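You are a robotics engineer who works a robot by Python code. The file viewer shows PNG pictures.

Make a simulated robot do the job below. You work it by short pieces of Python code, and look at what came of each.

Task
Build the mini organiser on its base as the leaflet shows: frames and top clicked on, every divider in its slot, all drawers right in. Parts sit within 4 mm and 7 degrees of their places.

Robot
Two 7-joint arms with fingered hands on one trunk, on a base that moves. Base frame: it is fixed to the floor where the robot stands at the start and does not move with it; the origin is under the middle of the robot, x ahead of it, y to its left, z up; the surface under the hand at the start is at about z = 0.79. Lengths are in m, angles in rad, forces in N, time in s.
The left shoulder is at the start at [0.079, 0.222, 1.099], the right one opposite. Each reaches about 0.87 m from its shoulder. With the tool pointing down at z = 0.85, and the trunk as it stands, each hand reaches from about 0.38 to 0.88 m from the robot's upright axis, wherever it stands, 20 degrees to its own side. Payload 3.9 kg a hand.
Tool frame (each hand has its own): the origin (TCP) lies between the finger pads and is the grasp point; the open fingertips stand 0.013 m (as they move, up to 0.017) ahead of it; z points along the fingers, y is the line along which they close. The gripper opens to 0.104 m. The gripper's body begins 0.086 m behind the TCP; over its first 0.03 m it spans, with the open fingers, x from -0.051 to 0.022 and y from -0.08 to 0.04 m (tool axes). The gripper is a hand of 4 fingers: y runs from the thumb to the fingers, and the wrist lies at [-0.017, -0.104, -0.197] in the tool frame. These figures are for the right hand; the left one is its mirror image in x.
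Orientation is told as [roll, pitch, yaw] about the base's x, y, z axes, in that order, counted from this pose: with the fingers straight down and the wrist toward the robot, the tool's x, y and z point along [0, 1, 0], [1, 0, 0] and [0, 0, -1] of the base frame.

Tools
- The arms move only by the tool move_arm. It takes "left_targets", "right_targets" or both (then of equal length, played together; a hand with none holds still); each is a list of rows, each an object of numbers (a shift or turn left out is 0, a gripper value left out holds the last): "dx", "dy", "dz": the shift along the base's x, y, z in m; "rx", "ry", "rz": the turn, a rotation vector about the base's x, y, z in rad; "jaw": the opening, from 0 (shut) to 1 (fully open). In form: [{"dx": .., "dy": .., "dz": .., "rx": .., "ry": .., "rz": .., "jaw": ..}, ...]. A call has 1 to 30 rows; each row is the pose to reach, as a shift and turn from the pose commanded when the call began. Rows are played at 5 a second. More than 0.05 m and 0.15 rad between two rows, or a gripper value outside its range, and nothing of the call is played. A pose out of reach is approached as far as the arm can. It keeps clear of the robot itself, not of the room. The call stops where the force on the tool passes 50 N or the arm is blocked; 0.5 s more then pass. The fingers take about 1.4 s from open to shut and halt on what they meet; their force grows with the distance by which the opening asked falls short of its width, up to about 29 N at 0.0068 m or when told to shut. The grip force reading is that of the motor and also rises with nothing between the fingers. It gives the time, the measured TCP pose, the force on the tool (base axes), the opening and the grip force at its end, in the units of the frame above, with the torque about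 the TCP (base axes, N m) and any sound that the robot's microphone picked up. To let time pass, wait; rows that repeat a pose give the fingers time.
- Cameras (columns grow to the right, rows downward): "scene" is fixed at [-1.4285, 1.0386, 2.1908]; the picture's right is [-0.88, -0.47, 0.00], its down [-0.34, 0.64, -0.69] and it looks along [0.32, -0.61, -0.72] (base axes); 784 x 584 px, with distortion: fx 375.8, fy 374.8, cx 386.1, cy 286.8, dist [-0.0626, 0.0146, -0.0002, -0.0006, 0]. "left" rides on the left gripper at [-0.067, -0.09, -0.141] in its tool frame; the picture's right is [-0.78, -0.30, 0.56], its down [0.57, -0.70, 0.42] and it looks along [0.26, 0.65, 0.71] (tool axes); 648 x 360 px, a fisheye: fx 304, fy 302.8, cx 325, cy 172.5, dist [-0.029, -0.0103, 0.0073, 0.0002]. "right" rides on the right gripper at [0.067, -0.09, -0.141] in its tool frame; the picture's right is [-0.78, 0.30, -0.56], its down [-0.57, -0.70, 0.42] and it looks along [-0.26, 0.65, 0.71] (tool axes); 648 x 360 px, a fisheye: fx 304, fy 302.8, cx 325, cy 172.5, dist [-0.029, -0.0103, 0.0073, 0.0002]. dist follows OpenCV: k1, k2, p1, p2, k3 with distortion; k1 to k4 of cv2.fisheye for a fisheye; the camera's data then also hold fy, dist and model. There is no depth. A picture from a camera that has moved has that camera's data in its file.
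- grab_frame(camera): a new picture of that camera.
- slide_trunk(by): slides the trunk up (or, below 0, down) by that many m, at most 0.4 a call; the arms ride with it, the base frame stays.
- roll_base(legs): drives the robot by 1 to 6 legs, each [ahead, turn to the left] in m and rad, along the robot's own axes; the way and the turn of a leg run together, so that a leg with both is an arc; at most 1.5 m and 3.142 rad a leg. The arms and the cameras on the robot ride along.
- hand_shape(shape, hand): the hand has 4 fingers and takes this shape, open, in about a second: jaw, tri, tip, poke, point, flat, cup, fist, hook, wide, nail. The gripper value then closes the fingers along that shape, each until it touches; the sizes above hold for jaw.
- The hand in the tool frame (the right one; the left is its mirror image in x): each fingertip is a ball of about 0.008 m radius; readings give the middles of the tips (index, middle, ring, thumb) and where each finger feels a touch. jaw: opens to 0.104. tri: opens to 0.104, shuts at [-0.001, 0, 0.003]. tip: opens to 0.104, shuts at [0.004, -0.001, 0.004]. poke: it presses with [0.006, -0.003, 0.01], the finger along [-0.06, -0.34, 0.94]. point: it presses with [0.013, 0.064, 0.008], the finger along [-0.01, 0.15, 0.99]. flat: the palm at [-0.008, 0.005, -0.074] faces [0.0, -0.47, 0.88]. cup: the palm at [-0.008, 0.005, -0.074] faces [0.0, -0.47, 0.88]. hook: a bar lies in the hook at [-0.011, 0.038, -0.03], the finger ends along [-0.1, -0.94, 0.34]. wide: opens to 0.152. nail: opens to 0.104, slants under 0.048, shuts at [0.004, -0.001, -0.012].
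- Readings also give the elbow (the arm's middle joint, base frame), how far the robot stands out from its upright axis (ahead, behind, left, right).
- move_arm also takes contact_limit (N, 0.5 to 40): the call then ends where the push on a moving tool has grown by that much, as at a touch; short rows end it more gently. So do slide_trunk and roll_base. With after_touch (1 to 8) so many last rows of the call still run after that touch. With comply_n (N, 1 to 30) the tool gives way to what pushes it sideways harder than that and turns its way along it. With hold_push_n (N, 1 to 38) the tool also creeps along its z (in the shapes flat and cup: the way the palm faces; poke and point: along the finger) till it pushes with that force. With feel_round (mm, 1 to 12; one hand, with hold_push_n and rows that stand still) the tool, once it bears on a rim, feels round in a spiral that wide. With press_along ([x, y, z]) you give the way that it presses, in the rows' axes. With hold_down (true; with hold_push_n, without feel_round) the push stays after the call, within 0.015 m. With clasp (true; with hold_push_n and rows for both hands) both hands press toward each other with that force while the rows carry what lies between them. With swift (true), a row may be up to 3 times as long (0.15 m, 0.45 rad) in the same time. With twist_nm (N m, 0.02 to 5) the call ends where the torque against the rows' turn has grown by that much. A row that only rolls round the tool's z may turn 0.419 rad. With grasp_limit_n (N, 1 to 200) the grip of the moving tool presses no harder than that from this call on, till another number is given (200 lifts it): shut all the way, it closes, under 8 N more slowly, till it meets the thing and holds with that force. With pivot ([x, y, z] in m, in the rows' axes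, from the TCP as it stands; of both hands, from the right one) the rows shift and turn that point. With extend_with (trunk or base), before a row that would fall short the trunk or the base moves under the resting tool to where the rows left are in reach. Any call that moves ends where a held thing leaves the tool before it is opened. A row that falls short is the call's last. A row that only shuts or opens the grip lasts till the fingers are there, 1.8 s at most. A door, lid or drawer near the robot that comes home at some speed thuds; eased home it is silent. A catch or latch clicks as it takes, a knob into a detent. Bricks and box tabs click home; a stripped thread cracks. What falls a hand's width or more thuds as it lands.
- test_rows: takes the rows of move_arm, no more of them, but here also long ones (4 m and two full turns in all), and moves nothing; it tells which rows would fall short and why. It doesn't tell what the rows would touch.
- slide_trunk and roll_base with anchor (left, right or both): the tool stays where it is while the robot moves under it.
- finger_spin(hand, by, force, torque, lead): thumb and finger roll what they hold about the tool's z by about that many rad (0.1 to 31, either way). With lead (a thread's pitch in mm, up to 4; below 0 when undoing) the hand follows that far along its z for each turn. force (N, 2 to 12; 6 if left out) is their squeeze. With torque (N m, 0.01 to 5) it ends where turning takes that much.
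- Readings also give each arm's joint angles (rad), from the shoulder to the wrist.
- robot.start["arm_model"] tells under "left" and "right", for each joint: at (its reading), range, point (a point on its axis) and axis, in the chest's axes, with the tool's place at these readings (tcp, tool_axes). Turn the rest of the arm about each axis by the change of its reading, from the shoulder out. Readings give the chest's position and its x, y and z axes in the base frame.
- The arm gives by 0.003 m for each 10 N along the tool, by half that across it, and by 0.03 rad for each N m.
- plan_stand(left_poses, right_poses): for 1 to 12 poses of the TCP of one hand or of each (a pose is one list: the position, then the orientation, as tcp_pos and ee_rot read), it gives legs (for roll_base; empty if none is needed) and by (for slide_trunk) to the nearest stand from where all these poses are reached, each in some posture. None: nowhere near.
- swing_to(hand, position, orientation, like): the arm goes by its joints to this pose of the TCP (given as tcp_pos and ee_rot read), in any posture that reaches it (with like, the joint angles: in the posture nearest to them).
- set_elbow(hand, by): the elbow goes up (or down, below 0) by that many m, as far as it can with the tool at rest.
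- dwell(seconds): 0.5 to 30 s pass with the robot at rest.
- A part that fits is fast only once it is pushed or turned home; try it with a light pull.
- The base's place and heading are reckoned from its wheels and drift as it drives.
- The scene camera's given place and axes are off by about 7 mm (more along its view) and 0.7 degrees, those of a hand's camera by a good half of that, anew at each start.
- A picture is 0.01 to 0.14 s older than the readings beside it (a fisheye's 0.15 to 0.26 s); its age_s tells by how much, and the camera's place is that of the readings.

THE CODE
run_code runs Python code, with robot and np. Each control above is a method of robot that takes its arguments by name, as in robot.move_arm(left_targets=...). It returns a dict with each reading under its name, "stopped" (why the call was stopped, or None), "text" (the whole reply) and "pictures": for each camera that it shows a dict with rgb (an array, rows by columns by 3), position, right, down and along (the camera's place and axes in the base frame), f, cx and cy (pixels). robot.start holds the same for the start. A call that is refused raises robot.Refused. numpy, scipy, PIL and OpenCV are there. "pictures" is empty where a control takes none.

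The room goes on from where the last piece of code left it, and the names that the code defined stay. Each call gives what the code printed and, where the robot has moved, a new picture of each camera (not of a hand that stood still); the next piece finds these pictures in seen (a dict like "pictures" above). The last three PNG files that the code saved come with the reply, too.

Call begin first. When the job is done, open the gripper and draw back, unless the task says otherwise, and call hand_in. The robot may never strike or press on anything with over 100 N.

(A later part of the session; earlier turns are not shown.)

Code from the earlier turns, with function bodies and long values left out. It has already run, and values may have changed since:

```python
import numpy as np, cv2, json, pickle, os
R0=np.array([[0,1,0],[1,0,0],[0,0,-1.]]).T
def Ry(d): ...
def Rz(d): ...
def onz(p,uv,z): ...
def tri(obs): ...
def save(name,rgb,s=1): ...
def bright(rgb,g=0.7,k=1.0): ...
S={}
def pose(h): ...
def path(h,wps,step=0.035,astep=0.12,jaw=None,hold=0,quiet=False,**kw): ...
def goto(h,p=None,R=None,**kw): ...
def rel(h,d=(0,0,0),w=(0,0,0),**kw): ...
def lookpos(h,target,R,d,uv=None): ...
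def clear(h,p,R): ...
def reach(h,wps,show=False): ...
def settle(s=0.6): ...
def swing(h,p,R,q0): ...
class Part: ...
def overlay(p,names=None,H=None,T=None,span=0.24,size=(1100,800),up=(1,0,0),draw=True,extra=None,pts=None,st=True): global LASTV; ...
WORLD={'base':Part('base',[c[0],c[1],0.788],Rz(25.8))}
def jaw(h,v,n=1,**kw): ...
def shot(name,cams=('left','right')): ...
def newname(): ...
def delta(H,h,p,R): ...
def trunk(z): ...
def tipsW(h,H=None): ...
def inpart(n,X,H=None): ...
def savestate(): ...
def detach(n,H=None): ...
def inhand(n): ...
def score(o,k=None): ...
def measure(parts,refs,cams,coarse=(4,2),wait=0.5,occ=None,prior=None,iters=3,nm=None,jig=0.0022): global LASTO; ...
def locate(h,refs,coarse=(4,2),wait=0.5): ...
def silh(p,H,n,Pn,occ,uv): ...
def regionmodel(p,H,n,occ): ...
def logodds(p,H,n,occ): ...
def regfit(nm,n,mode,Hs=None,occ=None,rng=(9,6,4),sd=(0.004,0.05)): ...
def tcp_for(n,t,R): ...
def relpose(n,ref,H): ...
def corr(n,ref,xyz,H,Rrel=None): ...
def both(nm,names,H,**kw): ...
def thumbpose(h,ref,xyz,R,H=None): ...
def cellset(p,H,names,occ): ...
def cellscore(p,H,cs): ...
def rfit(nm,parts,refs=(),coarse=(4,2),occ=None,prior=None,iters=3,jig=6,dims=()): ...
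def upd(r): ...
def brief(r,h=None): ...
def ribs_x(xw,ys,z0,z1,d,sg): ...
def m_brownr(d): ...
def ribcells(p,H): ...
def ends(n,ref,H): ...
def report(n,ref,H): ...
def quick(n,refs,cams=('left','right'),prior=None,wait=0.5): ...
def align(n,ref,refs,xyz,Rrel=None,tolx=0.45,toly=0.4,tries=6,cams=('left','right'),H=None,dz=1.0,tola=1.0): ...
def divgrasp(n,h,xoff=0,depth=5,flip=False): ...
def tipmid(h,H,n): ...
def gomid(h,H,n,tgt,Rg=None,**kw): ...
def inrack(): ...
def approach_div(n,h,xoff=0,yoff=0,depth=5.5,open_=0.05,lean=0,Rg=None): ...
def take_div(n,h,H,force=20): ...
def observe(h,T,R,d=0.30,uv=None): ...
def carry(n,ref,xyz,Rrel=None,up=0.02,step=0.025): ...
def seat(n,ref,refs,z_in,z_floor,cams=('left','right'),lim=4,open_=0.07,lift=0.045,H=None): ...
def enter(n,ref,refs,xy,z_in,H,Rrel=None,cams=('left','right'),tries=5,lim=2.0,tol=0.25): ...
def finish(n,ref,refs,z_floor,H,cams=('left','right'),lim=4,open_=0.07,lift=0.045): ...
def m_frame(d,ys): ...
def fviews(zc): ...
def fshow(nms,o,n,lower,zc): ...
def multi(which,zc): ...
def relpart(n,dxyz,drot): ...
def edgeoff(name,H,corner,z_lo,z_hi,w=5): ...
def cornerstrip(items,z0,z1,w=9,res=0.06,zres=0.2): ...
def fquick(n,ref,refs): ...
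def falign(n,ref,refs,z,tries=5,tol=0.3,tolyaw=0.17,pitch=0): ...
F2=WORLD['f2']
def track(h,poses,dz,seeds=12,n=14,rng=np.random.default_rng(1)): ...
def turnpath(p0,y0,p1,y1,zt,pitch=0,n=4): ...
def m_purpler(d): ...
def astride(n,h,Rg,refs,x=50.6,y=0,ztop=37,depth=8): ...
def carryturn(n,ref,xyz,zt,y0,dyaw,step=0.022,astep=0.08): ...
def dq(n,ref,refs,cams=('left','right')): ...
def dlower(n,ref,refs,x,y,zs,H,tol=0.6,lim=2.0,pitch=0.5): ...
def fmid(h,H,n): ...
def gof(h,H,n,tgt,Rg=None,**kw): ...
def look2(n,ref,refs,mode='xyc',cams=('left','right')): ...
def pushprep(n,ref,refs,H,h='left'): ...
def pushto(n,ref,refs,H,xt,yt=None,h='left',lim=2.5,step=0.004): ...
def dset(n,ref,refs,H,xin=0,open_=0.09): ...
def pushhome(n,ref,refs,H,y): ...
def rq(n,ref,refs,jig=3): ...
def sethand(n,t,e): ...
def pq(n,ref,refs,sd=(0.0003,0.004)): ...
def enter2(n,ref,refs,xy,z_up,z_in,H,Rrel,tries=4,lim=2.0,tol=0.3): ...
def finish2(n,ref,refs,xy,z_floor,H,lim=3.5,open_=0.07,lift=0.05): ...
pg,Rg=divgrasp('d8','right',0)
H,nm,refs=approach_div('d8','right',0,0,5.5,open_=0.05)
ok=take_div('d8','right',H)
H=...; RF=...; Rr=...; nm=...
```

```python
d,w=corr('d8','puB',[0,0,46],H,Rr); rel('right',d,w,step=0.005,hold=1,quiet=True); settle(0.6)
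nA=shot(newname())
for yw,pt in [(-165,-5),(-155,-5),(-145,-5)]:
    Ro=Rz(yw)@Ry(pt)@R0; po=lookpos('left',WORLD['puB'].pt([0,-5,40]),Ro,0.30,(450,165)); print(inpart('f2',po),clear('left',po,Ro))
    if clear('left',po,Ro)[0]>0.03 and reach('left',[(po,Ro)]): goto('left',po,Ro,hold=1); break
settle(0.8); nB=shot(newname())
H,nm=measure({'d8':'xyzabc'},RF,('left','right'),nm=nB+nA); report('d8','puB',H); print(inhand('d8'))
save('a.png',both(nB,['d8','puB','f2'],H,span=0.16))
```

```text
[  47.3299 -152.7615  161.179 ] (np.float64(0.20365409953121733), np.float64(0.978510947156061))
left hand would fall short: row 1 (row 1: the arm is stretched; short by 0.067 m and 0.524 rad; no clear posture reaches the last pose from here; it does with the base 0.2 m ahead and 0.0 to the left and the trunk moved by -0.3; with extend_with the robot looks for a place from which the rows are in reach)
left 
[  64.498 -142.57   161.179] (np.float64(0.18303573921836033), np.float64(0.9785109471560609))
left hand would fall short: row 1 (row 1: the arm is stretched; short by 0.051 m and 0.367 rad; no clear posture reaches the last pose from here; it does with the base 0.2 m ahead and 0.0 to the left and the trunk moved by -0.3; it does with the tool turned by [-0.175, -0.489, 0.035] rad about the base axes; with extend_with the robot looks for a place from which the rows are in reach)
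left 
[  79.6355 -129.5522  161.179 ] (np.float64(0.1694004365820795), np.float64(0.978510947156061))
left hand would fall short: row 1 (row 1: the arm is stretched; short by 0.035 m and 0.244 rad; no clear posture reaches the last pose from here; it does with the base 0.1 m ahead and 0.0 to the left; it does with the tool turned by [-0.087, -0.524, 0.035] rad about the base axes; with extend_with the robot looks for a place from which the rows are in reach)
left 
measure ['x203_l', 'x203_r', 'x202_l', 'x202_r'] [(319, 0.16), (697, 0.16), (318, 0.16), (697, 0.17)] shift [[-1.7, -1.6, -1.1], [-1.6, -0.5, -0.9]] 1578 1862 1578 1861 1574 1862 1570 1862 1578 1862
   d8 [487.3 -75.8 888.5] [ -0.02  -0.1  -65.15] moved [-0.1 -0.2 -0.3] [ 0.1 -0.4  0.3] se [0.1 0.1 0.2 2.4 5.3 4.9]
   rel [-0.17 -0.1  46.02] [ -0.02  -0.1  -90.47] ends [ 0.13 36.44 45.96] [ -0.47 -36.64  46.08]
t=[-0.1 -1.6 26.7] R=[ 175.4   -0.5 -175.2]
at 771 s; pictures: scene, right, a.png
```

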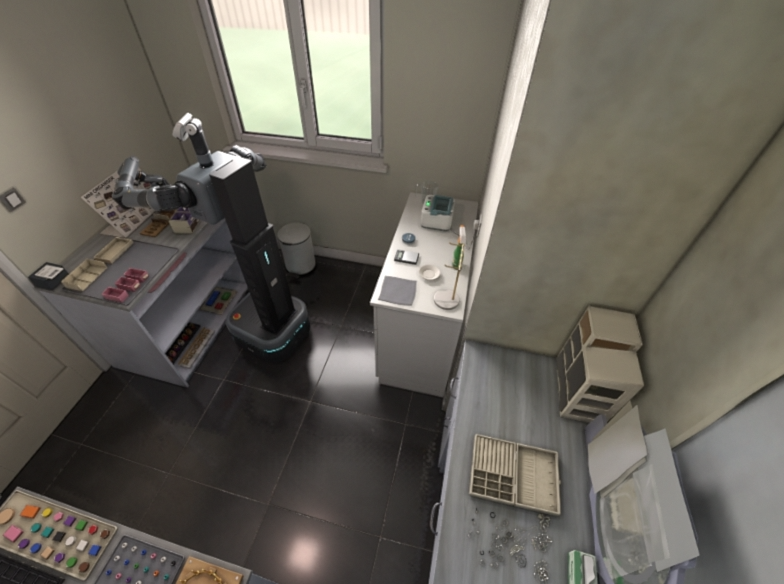

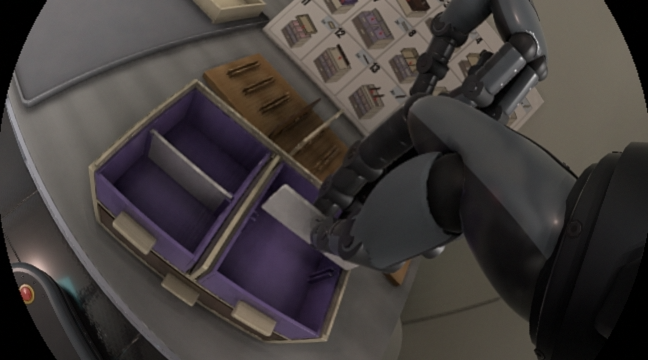

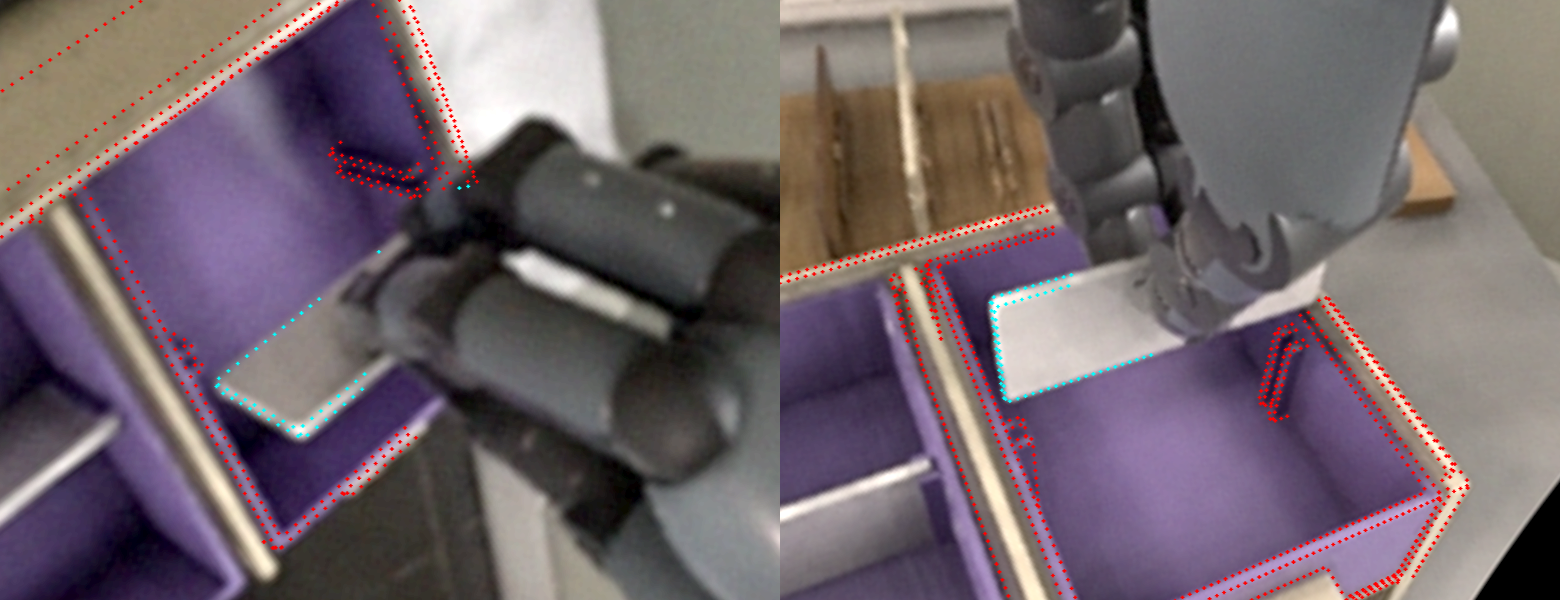

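```python
d,w=corr('d8','puB',[0,0,40],H,Rr); rel('right',d,w,step=0.004,contact_limit=2,hold=1,quiet=True); H,nm,t,a,E=pq('d8','puB',RF)
for i in range(3):
    if abs(t[1])<0.45: break
    d,w=corr('d8','puB',[0,0,t[2]],H,Rr); rel('right',d*0.7,w*0.7,hold=1,quiet=True); H,nm,t,a,E=pq('d8','puB',RF)
r=rel('right',[0,0,(34.5-t[2])*1e-3],step=0.003,contact_limit=2,hold=1); H,nm,t,a,E=pq('d8','puB',RF,sd=(0.0006,0.01))
if not r['stopped'] and E[:,2].max()<36.3:
    ok,H,nm=enter2('d8','puB',RF,[0,0],34.5,25,H,Rr,tries=2); print(ok)
save('a.png',both(nm,['d8','puB','f2'],H,span=0.13))
```

```text
measure ['x204_l', 'x204_r'] [(316, 0.16), (739, 0.17)] shift [[-1.6, -1.6, -1.2], [-1.4, -0.6, -1.5]] 808 946 808 808
   d8 [487.4 -75.5 881.8] [ -0.05  -0.07 -64.67] moved [ 0. -0. -0.] [0. 0. 0.] se [0.1 0.1 0.1 2.5 3.2 3.3]
    t=[-0.1 -1.6 26.7] R=[ 175.4   -0.5 -175.2] F [-0.5, 0.3, 0.5]   rel [ 0.03  0.14 39.3 ] [ -0.05  -0.07 -89.99] ends [ 0.02 36.68 39.26] [  0.03 -36.4   39.35]
t=773.1 | r p=[487.2, -74.8, 905.1] rpy=[-0.9, -4.6, 30.0] F=[0.1, -1.2, -0.8] gap=0.0 gf=19.8 | touch [[8, 2, 3], [-11, 1, 3], None, [0, -1, 3]]
measure ['x205_l', 'x205_r'] [(311, 0.15), (770, 0.18)] shift [[-1.6, -1.4, -1.1], [-1.2, -0.0, -2.2]] 813 948 813 813
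   d8 [487.2 -75.5 876.6] [ -0.04  -0.04 -64.73] moved [0.  0.  0.1] [0.  0.  0.1] se [0.1 0.2 0.2 3.3 6.  5.8]
    t=[-0.1 -1.6 26.8] R=[ 175.4   -0.6 -175.1] F [0.1, 1.0, 0.1]   rel [-0.12  0.27 34.12] [ -0.04  -0.04 -90.05] ends [-0.09 36.81 34.1 ] [ -0.15 -36.27  34.15]
measure ['x206_l', 'x206_r'] [(307, 0.15), (894, 0.18)] shift [[-1.6, -1.6, -1.1], [-1.9, -0.1, -1.3]] 787 969 787 818
   d8 [487.5 -75.6 867.4] [ -0.04   0.07 -64.77] moved [ 0.1 -0.1 -0.1] [-0.   0.1  0. ] se [0.2 0.2 0.2 4.  6.9 6.3]
    t=[ 0.  -1.7 26.8] R=[ 175.5   -0.7 -175.1] F [0.4, 0.2, 0.0]   rel [ 0.1   0.05 24.92] [ -0.04   0.07 -90.09] ends [ 0.16 36.59 24.97] [  0.05 -36.49  24.88]
True
at 775 s; pictures: scene, right, a.png
```

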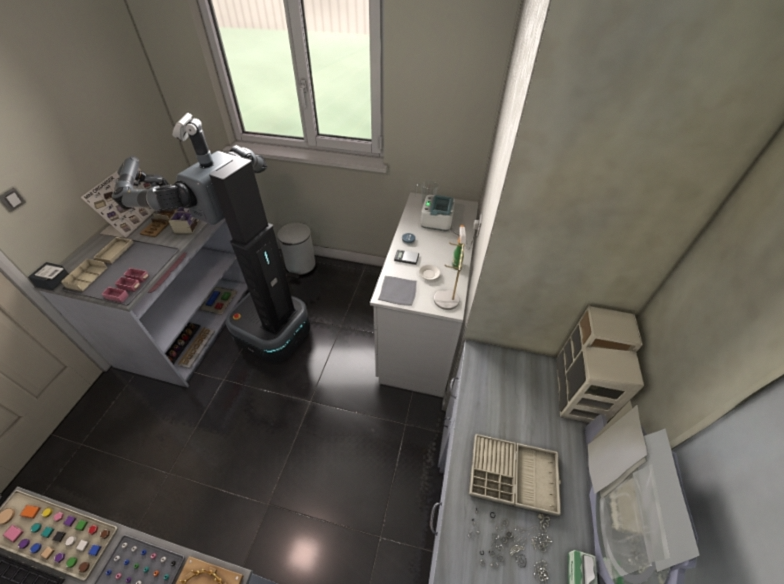

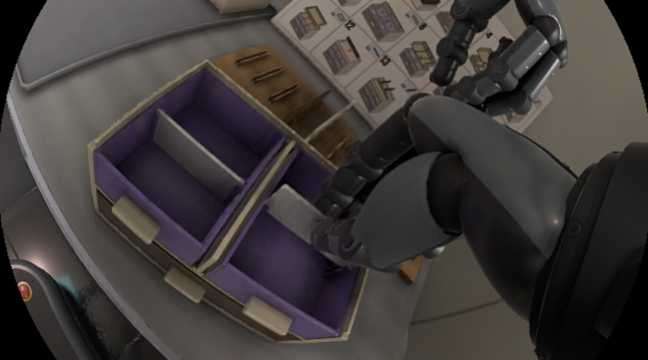

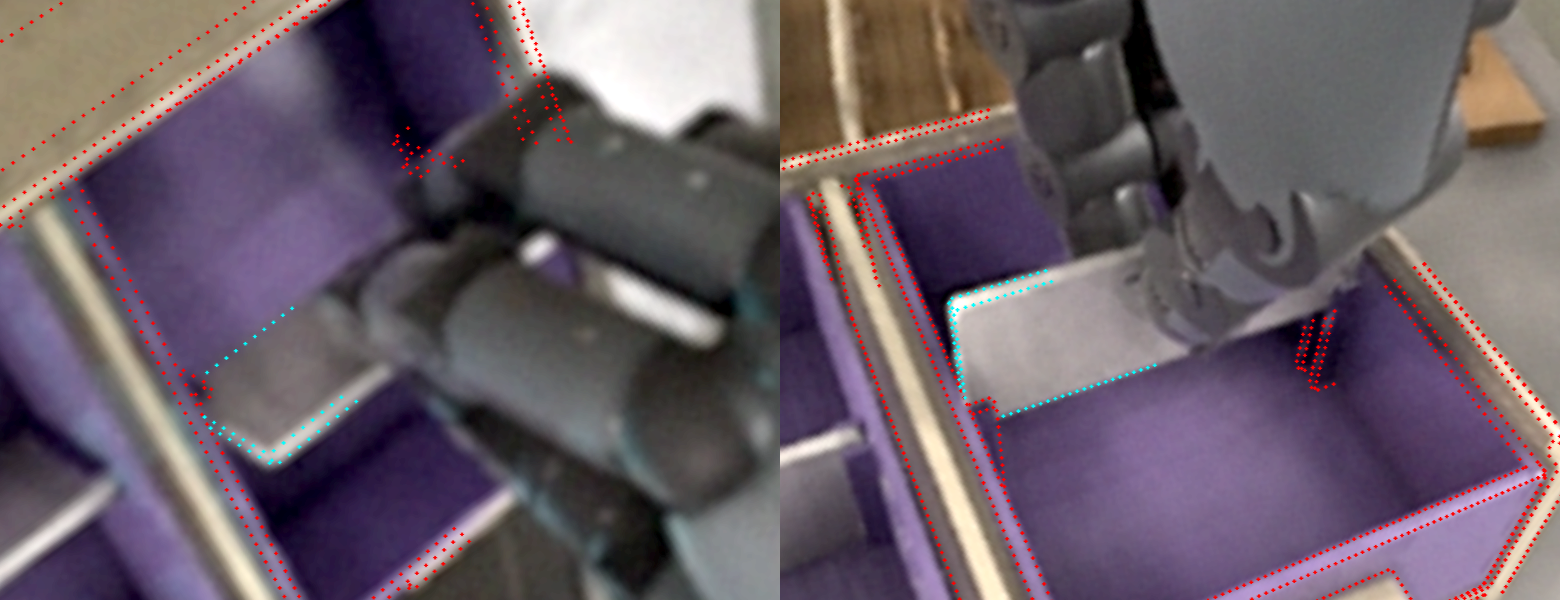

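```python
ok,H,nm=finish2('d8','puB',RF,[0,0],2.7,H,lift=0.06)
if ok:
    WORLD['d8']=Part('gs',WORLD['puB'].pt([0,0,2.7]),WORLD['puB'].R@Rr)
    Ro=Rz(25)@Ry(-8)@R0; po=lookpos('right',F2.pt([-5,0,36]),Ro,0.27,(200,165)); print(inpart('f2',po))
    if reach('right',[(po,Ro)]): goto('right',po,Ro,hold=1,quiet=True); settle(0.5)
    H,nm=measure({'d8':'z','d3':'z','puB':'xyc','puA':'xyc'},['f2','d1','base','brown'],('left','right'),jig=2); report('d8','puB',H); print(relpose('puA','f2',H),relpose('puB','f2',H)); savestate()
save('a.png',both(nm,['f2'],H,span=0.24,draw=False,size=(900,700)))
```

```text
t=777.6 | STOP: stopped in row 8 (right hand): the force on the tool changed by as much as was asked; the commanded pose now l | r p=[486.5, -75.1, 873.1] rpy=[-0.9, -4.6, 30.0] F=[-0.3, -0.3, 0.2] gap=0.0 gf=20.1 | touch [[8, 2, 3], [-11, 1, 4], None, [0, -1, 3]]
measure ['x207_l', 'x207_r'] [(299, 0.16), (1037, 0.19)] shift [[-1.5, -1.5, -1.2], [-0.8, -0.8, -0.9]] 816 982 809 809
   d8 [486.6 -74.9 845.3] [ -0.11   0.05 -64.79] moved [-0.   0.2  0.2] [-0.  -0.   0.1] se [0.6 0.3 0.2 6.5 8.6 8.4]
    t=[-0.  -1.5 26.9] R=[ 175.5   -0.6 -175. ] F [-0.4, -0.1, 1.3]   rel [-0.42  1.03  2.87] [ -0.11   0.05 -90.11] ends [-0.35 37.58  2.9 ] [ -0.48 -35.51   2.84]
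t=782.8 | r p=[487.5, -74.1, 931.6] rpy=[-0.9, -4.6, 30.0] F=[1.0, 0.4, -0.2] gap=7.2 gf=0.1
[-61.3782 -88.8074 123.8529]
measure ['x208_l', 'x208_r'] [(352, 0.17), (495, 0.11)] shift [[-1.7, -1.3, -0.7], [-1.2, -0.2, -1.0]] 787 1007 869 1008 836 1007
   d8 [487.4 -75.6 844.8] [  0.     0.   -64.68] moved [ 0.   0.  -0.3] [0. 0. 0.] se [0.  0.  0.1 0.  0.  0. ]
   d3 [448.8   5.  845.5] [  0.     0.   -64.33] moved [0.  0.  0.3] [0. 0. 0.] se [0.  0.  0.1 0.  0.  0. ]
   puB [487.  -75.8 842.4] [ 0.    0.   25.22] moved [-0.4 -0.1  0. ] [ 0.   0.  -0.1] se [0.1 0.1 0.  0.  0.  1.5]
   puA [448.6   5.2 842.4] [ 0.    0.   25.42] moved [-0.2  0.2  0. ] [ 0.   0.  -0.3] se [0.1 0.1 0.  0.  0.  1.5]
   rel [ 0.41 -0.06  2.35] [  0.    0.  -89.9] ends [ 0.34 36.49  2.35] [  0.47 -36.6    2.35]
(array([-2.2495, 45.0884,  7.15  ]), array([ 0.    ,  0.    , -0.2512])) (array([ -2.706 , -44.4913,   7.15  ]), array([ 0.    ,  0.    , -0.4509]))
at 785 s; pictures: scene, right, a.png
```

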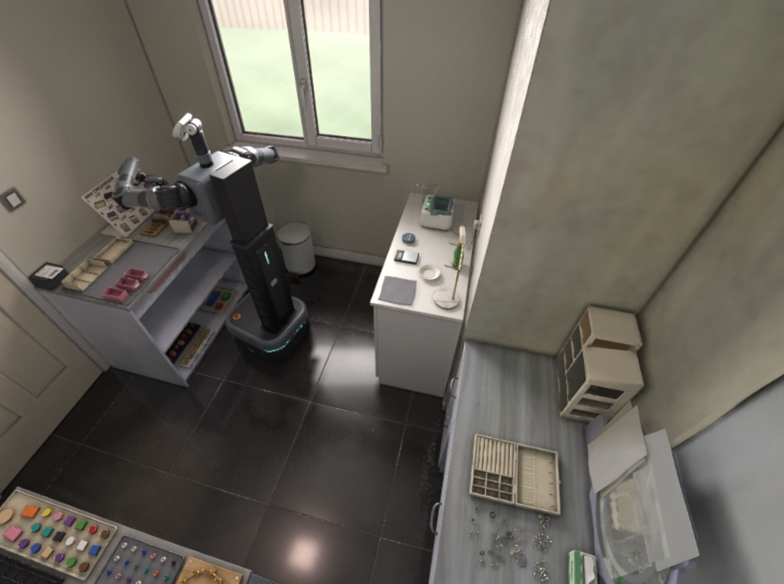

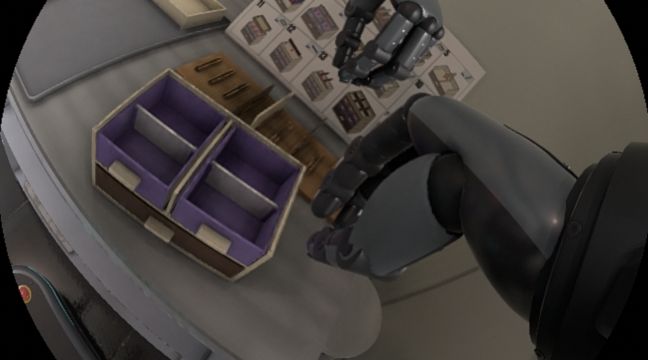

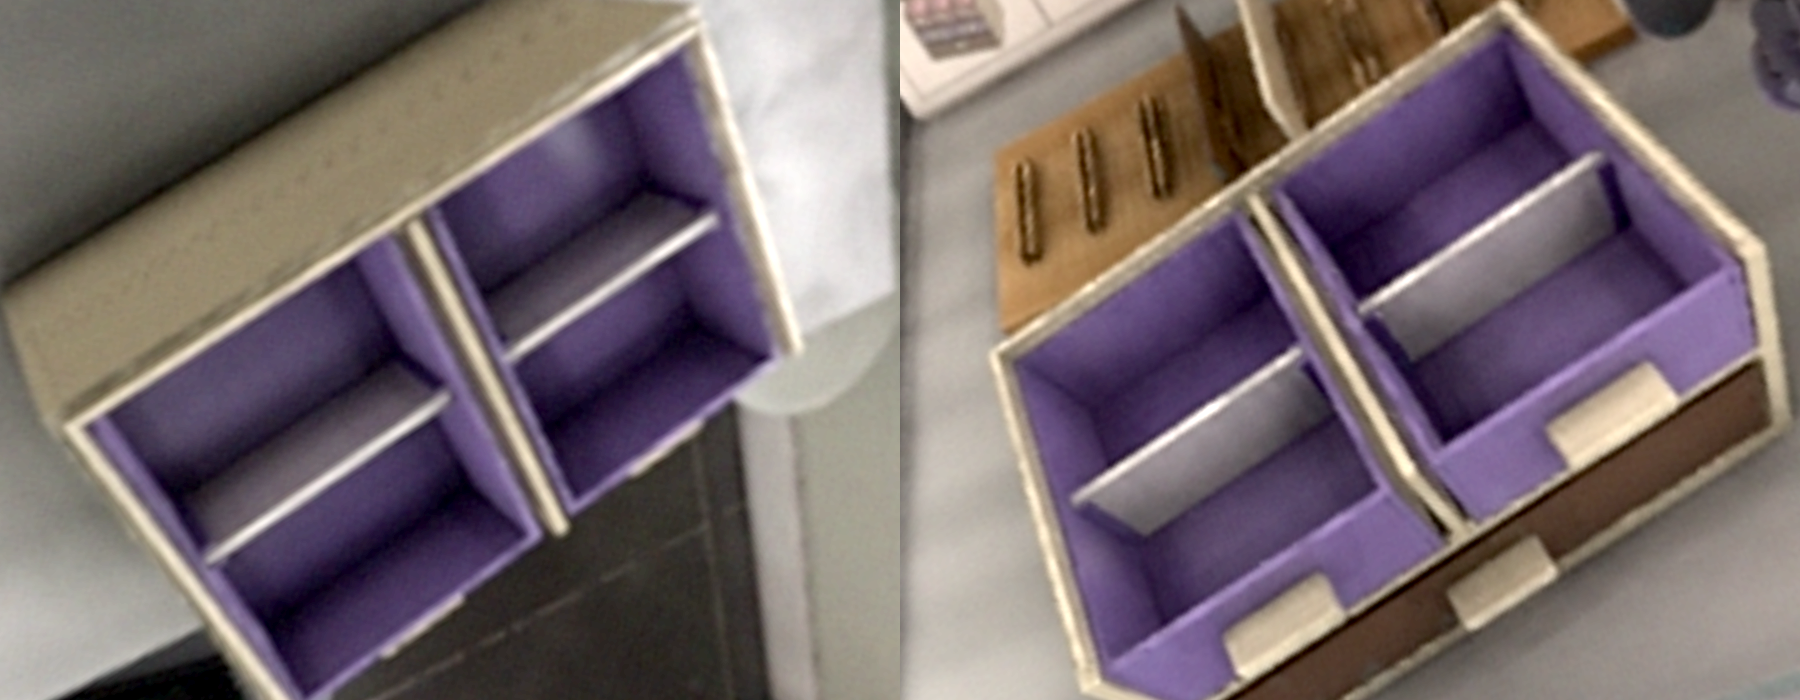

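```python
WORLD['f3'].kind='f3r'
rel('right',[0.02,-0.08,0.0],quiet=True)
wps=[([0.52,0.12,0.98],Rz(-80)@R0),([0.52,0.32,0.96],Rz(-30)@R0)]; assert reach('left',wps); path('left',wps,quiet=True)
trunk(0.2); r=upd(robot.hand_shape(shape='jaw',hand='left')); jaw('left',0.17,2,grasp_limit_n=200)
F3=WORLD['f3']; n1=[]
for yw,pt,T,d in [(13.6,0,[20,0,25],0.27),(-20,0,[20,30,25],0.28)]:
    R=Rz(yw)@Ry(pt)@R0; po=lookpos('left',F3.pt(T),R,d,(430,175)); print(inpart('f3',po),po)
    if inpart('f3',po)[2]>85 and reach('left',[(po,R)]): goto('left',po,R,quiet=True,hold=1); settle(0.9); n1+=shot(newname(),('left',))
H,_=measure({'f3':'xyzc','top':'xyc'},[],('left',),nm=n1,jig=2); o=LASTO; print(S['left_joint angles'])
save('a.png',np.hstack([overlay(n,['f3','top'],H=o['H'][i],size=(850,750),span=0.34) for i,n in enumerate(n1)]))
```

```text
trunk [-0.0003, 0.0006, 1.2974] None
[-26.1236  70.0301 117.7208] [0.5609 0.6185 0.912 ]
[ 16.1992 116.7247 126.3602] [0.591  0.6739 0.9207]
left hand would fall short: row 1 (row 1: the arm is stretched; short by 0.021 m and 0.175 rad; no clear posture reaches the last pose from here; it does with the base 0.1 m ahead and 0.0 to the left and the trunk moved by -0.15; it does with the tool turned by [0.489, -0.175, 0.0] rad about the base axes; with extend_with the robot looks for a place from which the rows are in reach)
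left 
measure ['x209_l'] [(437, 0.15)] shift [[-0.0, -0.0, 0.3]] 447 447 423 447 450 447
   f3 [603.7 556.6 794.3] [ 0.    0.   13.69] moved [ 0.9 -0.  -0. ] [0. 0. 0.] se [1.  1.  0.3 0.  0.  1.5]
   top [653.4 350.4 800.4] [ 0.   0.  13.7] moved [0.8 0.4 0. ] [0.  0.  0.1] se [1.1 1.  0.  0.  0.  1.8]
[0.67, 1.491, -1.279, 1.307, 1.491, -0.323, 0.374]
at 797 s; pictures: scene, right, left, a.png
```

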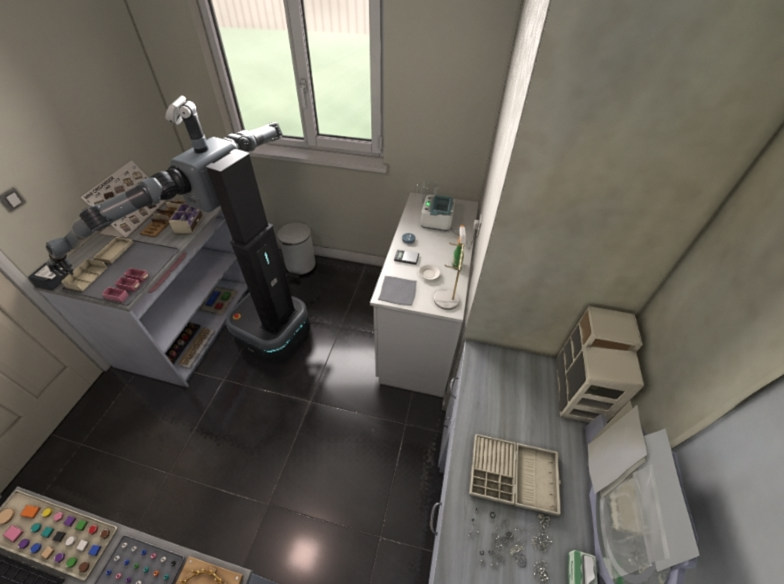

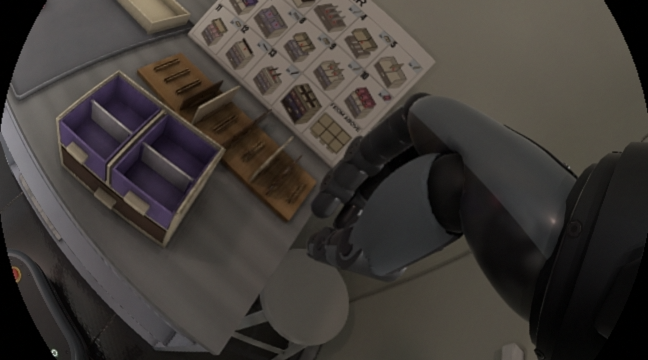

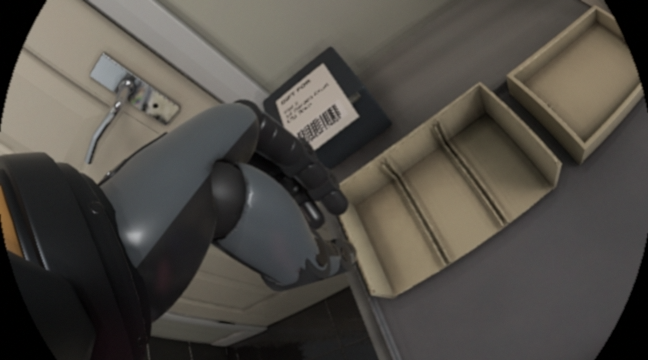

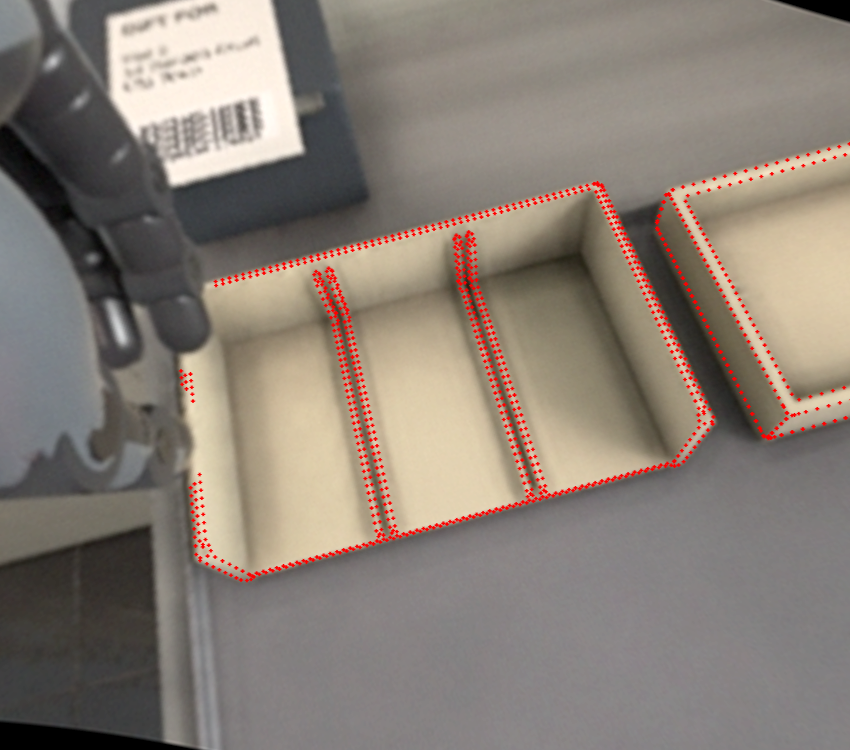

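```python
im=overlay(n1[0],['f3'],H=o['H'][0],size=(850,750),span=0.34); v=LASTV
for uv in [(367,200),(210,243)]: print(inpart('f3',onz(v,np.array(uv,float),0.792)))
for z in (0.83,0.85): print(z,[np.round(inpart('f3',onz(v,np.array(uv,float),z))).tolist() for uv in [(303,152),(175,185)]])
im=overlay(n1[0],['f3'],H=o['H'][0],size=(900,800),span=0.3,T=WORLD['f3'].pt([140,30,20]),draw=False,st=False); save('a.png',bright(im,0.7))
```

```text
[120.0609   4.4934  -2.2652]
[118.3479  88.0533  -2.2652]
0.83 [[124.0, 28.0, 36.0], [123.0, 89.0, 36.0]]
0.85 [[102.0, 26.0, 56.0], [102.0, 82.0, 56.0]]
at 797 s; pictures: a.png
```

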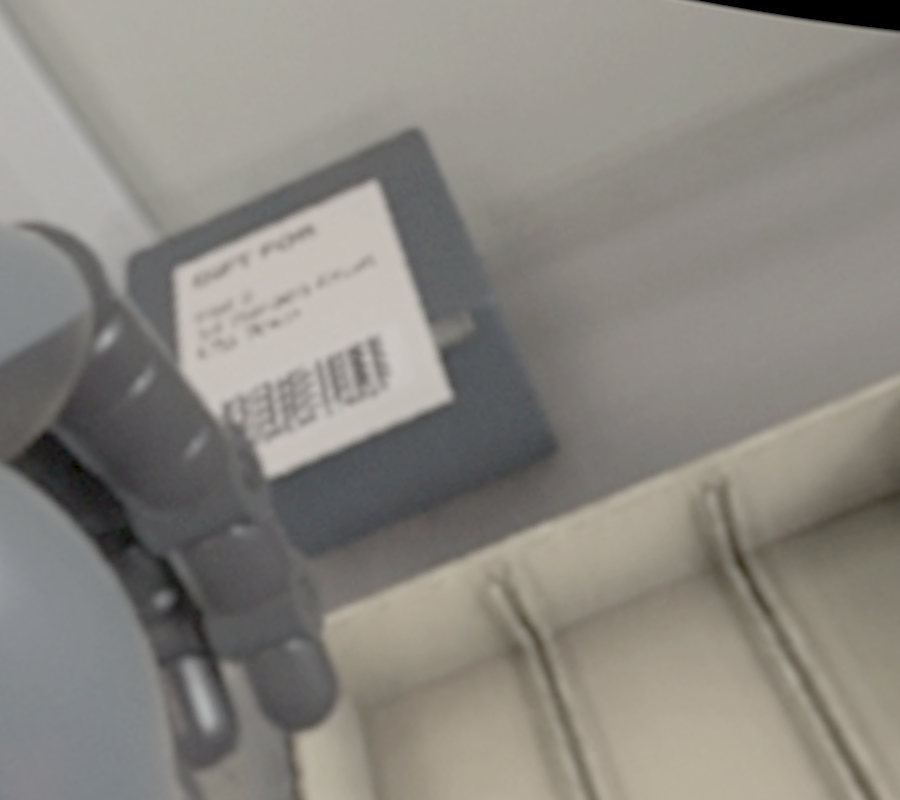

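```python
WORLD['f3']=Part('f3r',[0.6032,0.5567,0.7943],Rz(13.67)); WORLD['top']=Part('top',[0.6529,0.3502,0.8004],Rz(13.65)); F3=WORLD['f3']
Rg=F3.R@Ry(5)@R0; pg=F3.pt([52.5,-5,29])
assert reach('left',[(pg+[0,0,0.08],Rg),(pg,Rg)])
goto('left',pg+[0,0,0.07],Rg,quiet=True); print(S['left_joint angles'])
H,nm=astride('f3','left',Rg,['f3','top'],x=52.4,y=-4,ztop=49.9,depth=23)
print(np.round(inpart('f3',tipsW('left',H)),1),S['left_joint angles'])
save('a.png',overlay(nm,['f3','top'],H=H,span=0.26,size=(900,700)))
```

```text
left hand would fall short: row 2 (row 2: the arm is stretched; short by 0.021 m and 0.0 rad; the last pose is in reach with the trunk moved by -0.05 m; with extend_with the robot looks for a place from which the rows are in reach)
left 
Traceback (most recent call last):
  File "code143", line 3, in <module>
    assert reach('left',[(pg+[0,0,0.08],Rg),(pg,Rg)])
           ~~~~~^^^^^^^^^^^^^^^^^^^^^^^^^^^^^^^^^^^^^
AssertionError
at 797 s; pictures: scene
```

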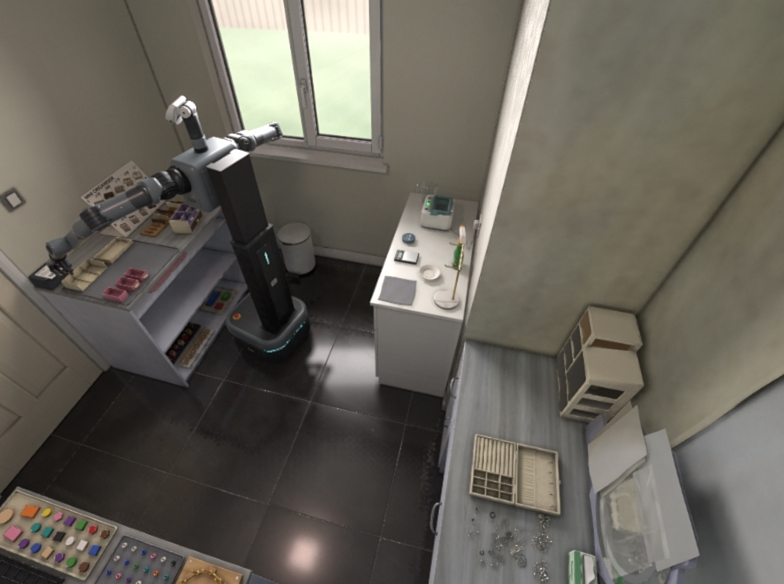

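```python
rel('right',[0.03,-0.04,0.07],quiet=True); goto('left',pg+[-0.04,0,0.19],Rg,quiet=True); trunk(0.11)
assert reach('left',[(pg+[0,0,0.08],Rg),(pg,Rg)])
goto('left',pg+[0,0,0.07],Rg,quiet=True); print(S['left_joint angles'])
H,nm=astride('f3','left',Rg,['f3','top'],x=52.4,y=-4,ztop=49.9,depth=23)
print(np.round(inpart('f3',tipsW('left',H)),1),S['left_joint angles'])
save('a.png',overlay(nm,['f3','top'],H=H,span=0.26,size=(900,700)))
```

```text
trunk [0.0002, 0.0008, 1.2076] None
[0.953, 1.295, -1.222, 1.112, 1.475, -0.724, 0.349]
locate x210_l 522 rms 0.16 shift [ 1.  -0.5  0.1] [-0.08 -0.03 -0.03] 527 527
t=805.5 | STOP: stopped in row 3 (left hand): the force on the tool changed by as much as was asked; the commanded pose now li | l p=[654.6, 565.9, 865.3] rpy=[0.0, 4.9, 13.5] F=[-1.8, -0.4, 1.0] gap=16.1 gf=0.0 | touch [None, None, [32, 33, -3], None]
locate x211_l 536 rms 0.16 shift [ 1.  -0.7  0.4] [-0.02 -0.01  0.04] 553 553
  mid [51.9467 -3.4036 68.0787] gap 0.0162
t=807.0 | STOP: stopped in row 2 (left hand): the force on the tool changed by as much as was asked; the commanded pose now li | l p=[654.5, 565.9, 865.8] rpy=[0.0, 4.9, 13.5] F=[-0.2, -0.1, 1.6] gap=16.3 gf=0.1 | touch [None, None, [32, 32, -3], None]
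locate x212_l 533 rms 0.16 shift [ 0.9 -0.5  0.8] [0.02 0.01 0.04] 550 550
  mid [52.2891 -3.2906 68.4709] [-0.0914  4.8789 -0.1681]
[[ 68.  -12.6  66.3]
 [ 69.3   7.3  66.4]
 [ 68.9  27.6  70.6]
 [ 36.   -3.9  70.6]] [0.913, 1.243, -1.21, 1.049, 1.484, -0.675, 0.307]
at 808 s; pictures: scene, right, left, a.png
```

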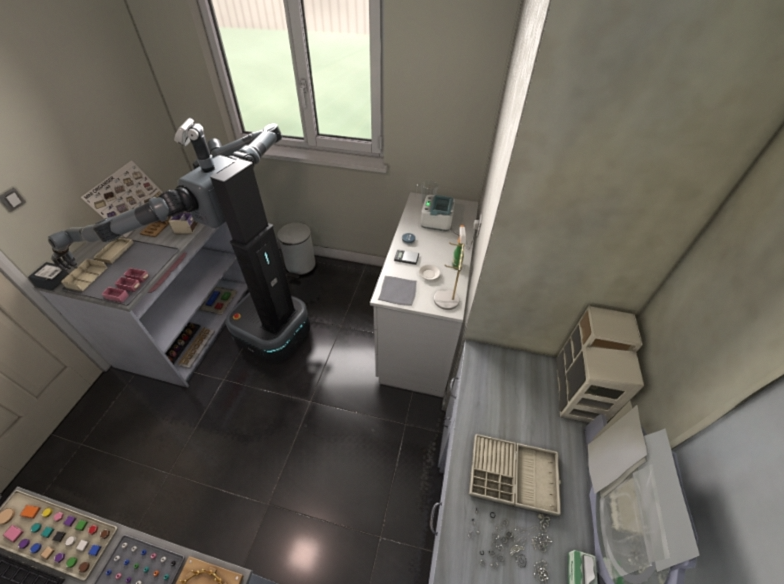

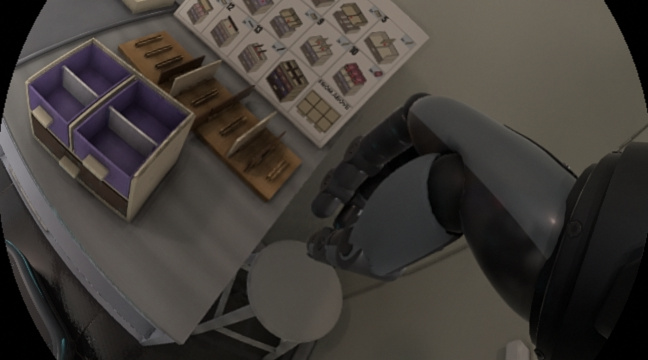

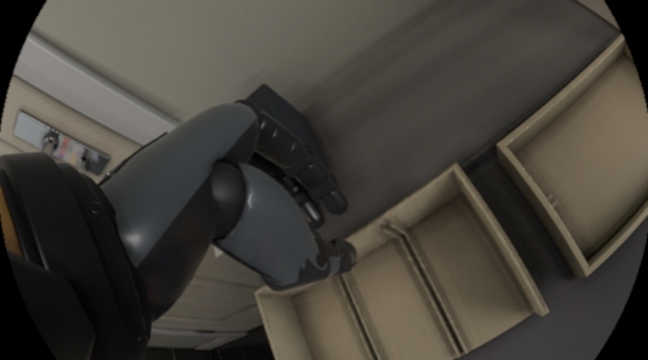

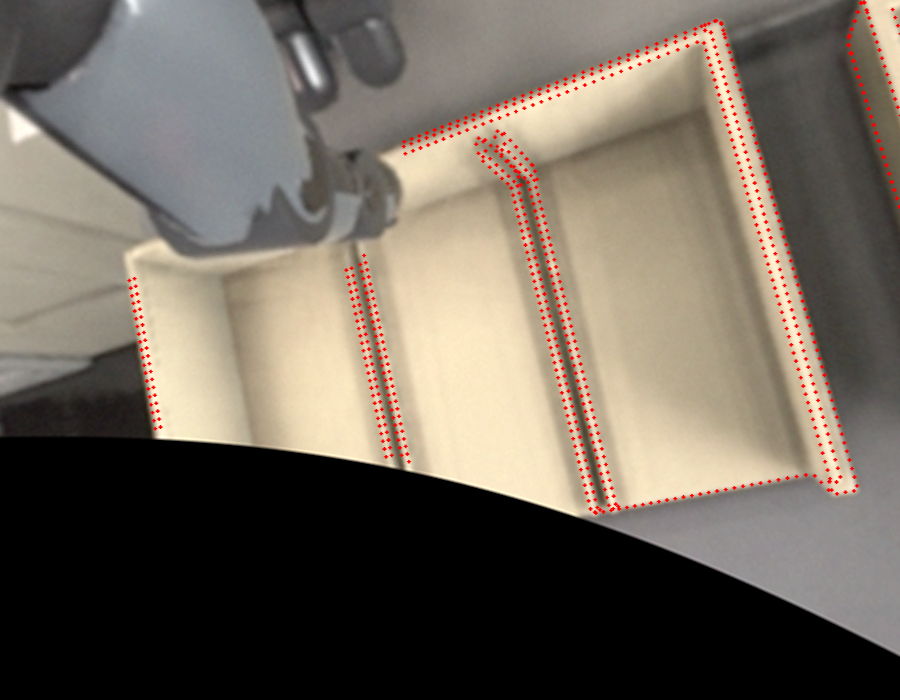

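```python
r=rel('left',-F3.R[:,0]*0.008+[0,0,0.012],step=0.006,contact_limit=2.5); rel('left',-F3.R[:,0]*0.03+[0,0,0.04],quiet=True)
n2=[]
R=Rz(13.6)@R0; po=F3.pt([-26.1,70,117.7]); assert reach('left',[(po,R)]); goto('left',po,R,quiet=True,hold=1); settle(0.9); n2+=shot(newname(),('left',))
R=Rz(60)@R0; po=lookpos('left',F3.pt([100,45,70]),R,0.26,(440,150)); print(inpart('f3',po))
if reach('left',[(po,R)]): goto('left',po,R,quiet=True,hold=1); settle(0.9); n2+=shot(newname(),('left',))
H,_=measure({},['f3','top'],('left',),nm=n1+n2,jig=0); o=LASTO; VS=[]; ims=[]
for i,n in enumerate(n1+n2):
    ims.append(bright(overlay(n,['f3'],H=o['H'][i],size=(620,700),span=0.22,T=F3.pt([125,45,55]),draw=False,st=False,up=(0,0,1)),0.7)); VS.append(LASTV)
save('a.png',np.hstack(ims))
```

```text
t=808.5 | l p=[647.0, 562.9, 875.9] rpy=[-0.1, 4.9, 13.5] F=[0.3, 0.9, -0.8] gap=16.3 gf=0.1
[  0.2394  69.6342 146.9186]
measure ['x209_l', 'x213_l', 'x214_l'] [(437, 0.17), (435, 0.16), (352, 0.18)] shift [[27.4, 6.3, 28.3]] 1265 1265
at 814 s; pictures: scene, left, a.png
```

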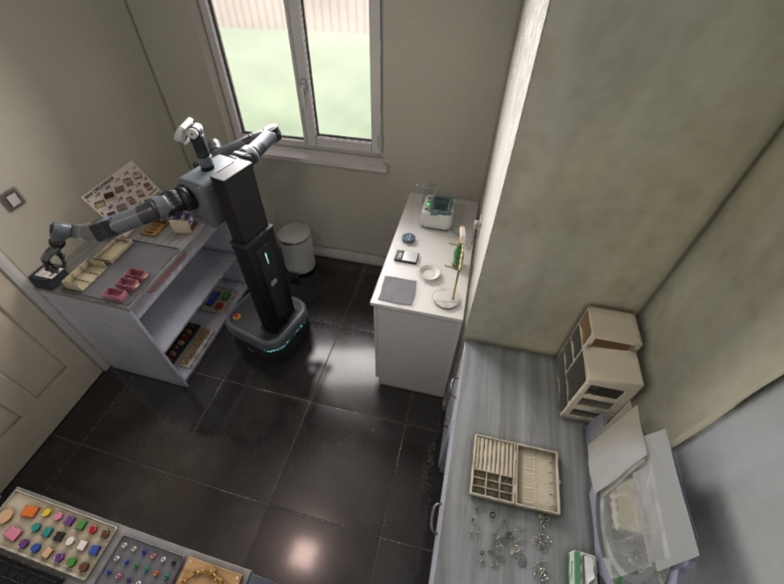

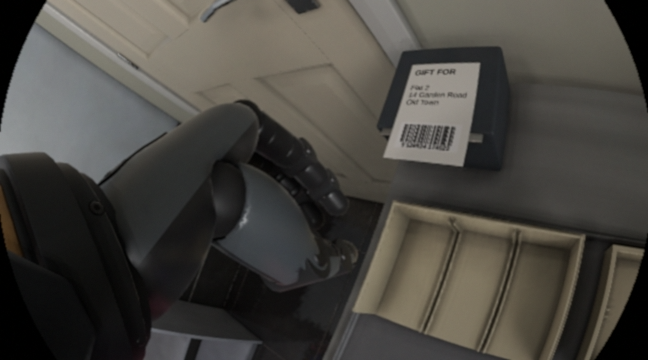

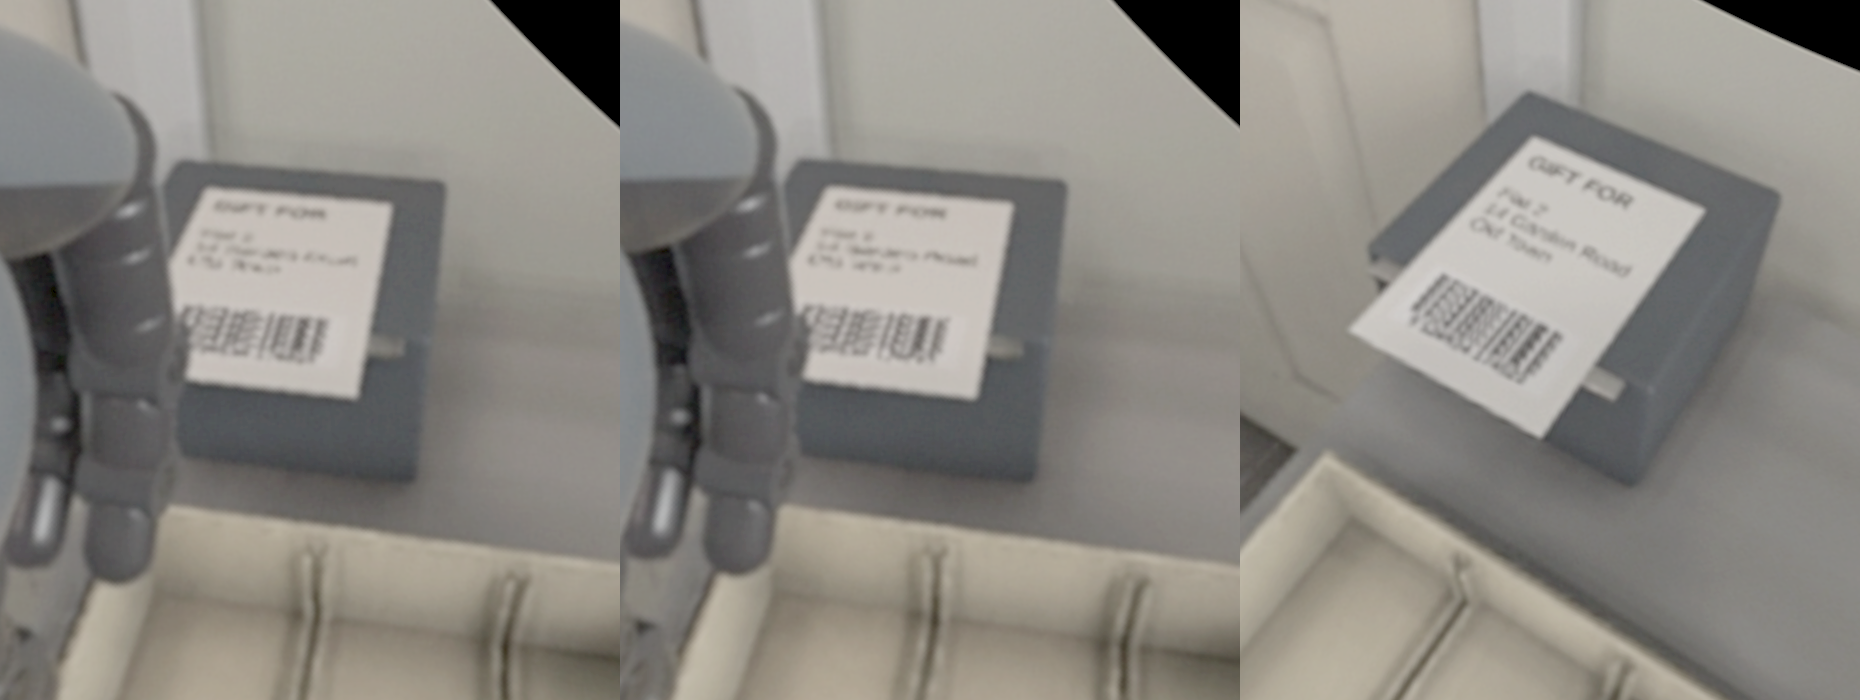

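```python
for a,b in [((358,398),(302,437)),((415,480),(395,485)),((444,182),(538,195))]:
    X,e=tri([(VS[1],np.array(a,float)),(VS[2],np.array(b,float))]); print(np.round(inpart('f3',X),1),e)
Rg=F3.R@Ry(5)@R0; pg=F3.pt([52.5,-52,34])
wps=[(F3.pt([10,-30,130]),Rg),(pg+[0,0,0.065],Rg)]
assert reach('left',wps+[(pg,Rg)]); path('left',wps,quiet=True,jaw=0.15)
H,nm=astride('f3','left',Rg,['f3','top'],x=52.4,y=-52,ztop=49.9,depth=16)
print(np.round(inpart('f3',tipsW('left',H)),1),S['left_joint angles'])
save('a.png',overlay(nm,['f3','top'],H=H,span=0.26,size=(900,700)))
```

```text
[86.4 23.5 71.1] [0.46, 0.46]
[121.8   3.3  -2.4] [0.15, 0.15]
[224.8   4.5  69.8] [0.89, 0.97]
locate x215_l 621 rms 0.21 shift [-0.6 -0.7  0.8] [-0.02 -0.03 -0.13] 483 500
locate x216_l 640 rms 0.22 shift [ 1.  -1.2  1.5] [ 0.   -0.01  0.  ] 529 529
  mid [ 51.2344 -51.1929  62.2659] gap 0.0153
t=823.3 | l p=[665.0, 519.6, 830.7] rpy=[-0.2, 4.8, 13.7] F=[0.3, 0.1, -0.2] gap=15.3 gf=0.0
locate x217_l 674 rms 0.20 shift [ 1.9 -0.1 -0.2] [-0.08  0.02 -0.08] 569 569
  mid [ 52.3566 -50.9954  32.8385] [-0.2434  4.7969 -0.062 ]
[[ 68.  -59.8  30.8]
 [ 68.2 -40.5  30.9]
 [ 68.6 -20.1  35.3]
 [ 36.6 -51.9  34.9]] [0.859, 1.159, -1.192, 1.084, 1.302, -0.641, 0.489]
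at 824 s; pictures: scene, left, a.png
```

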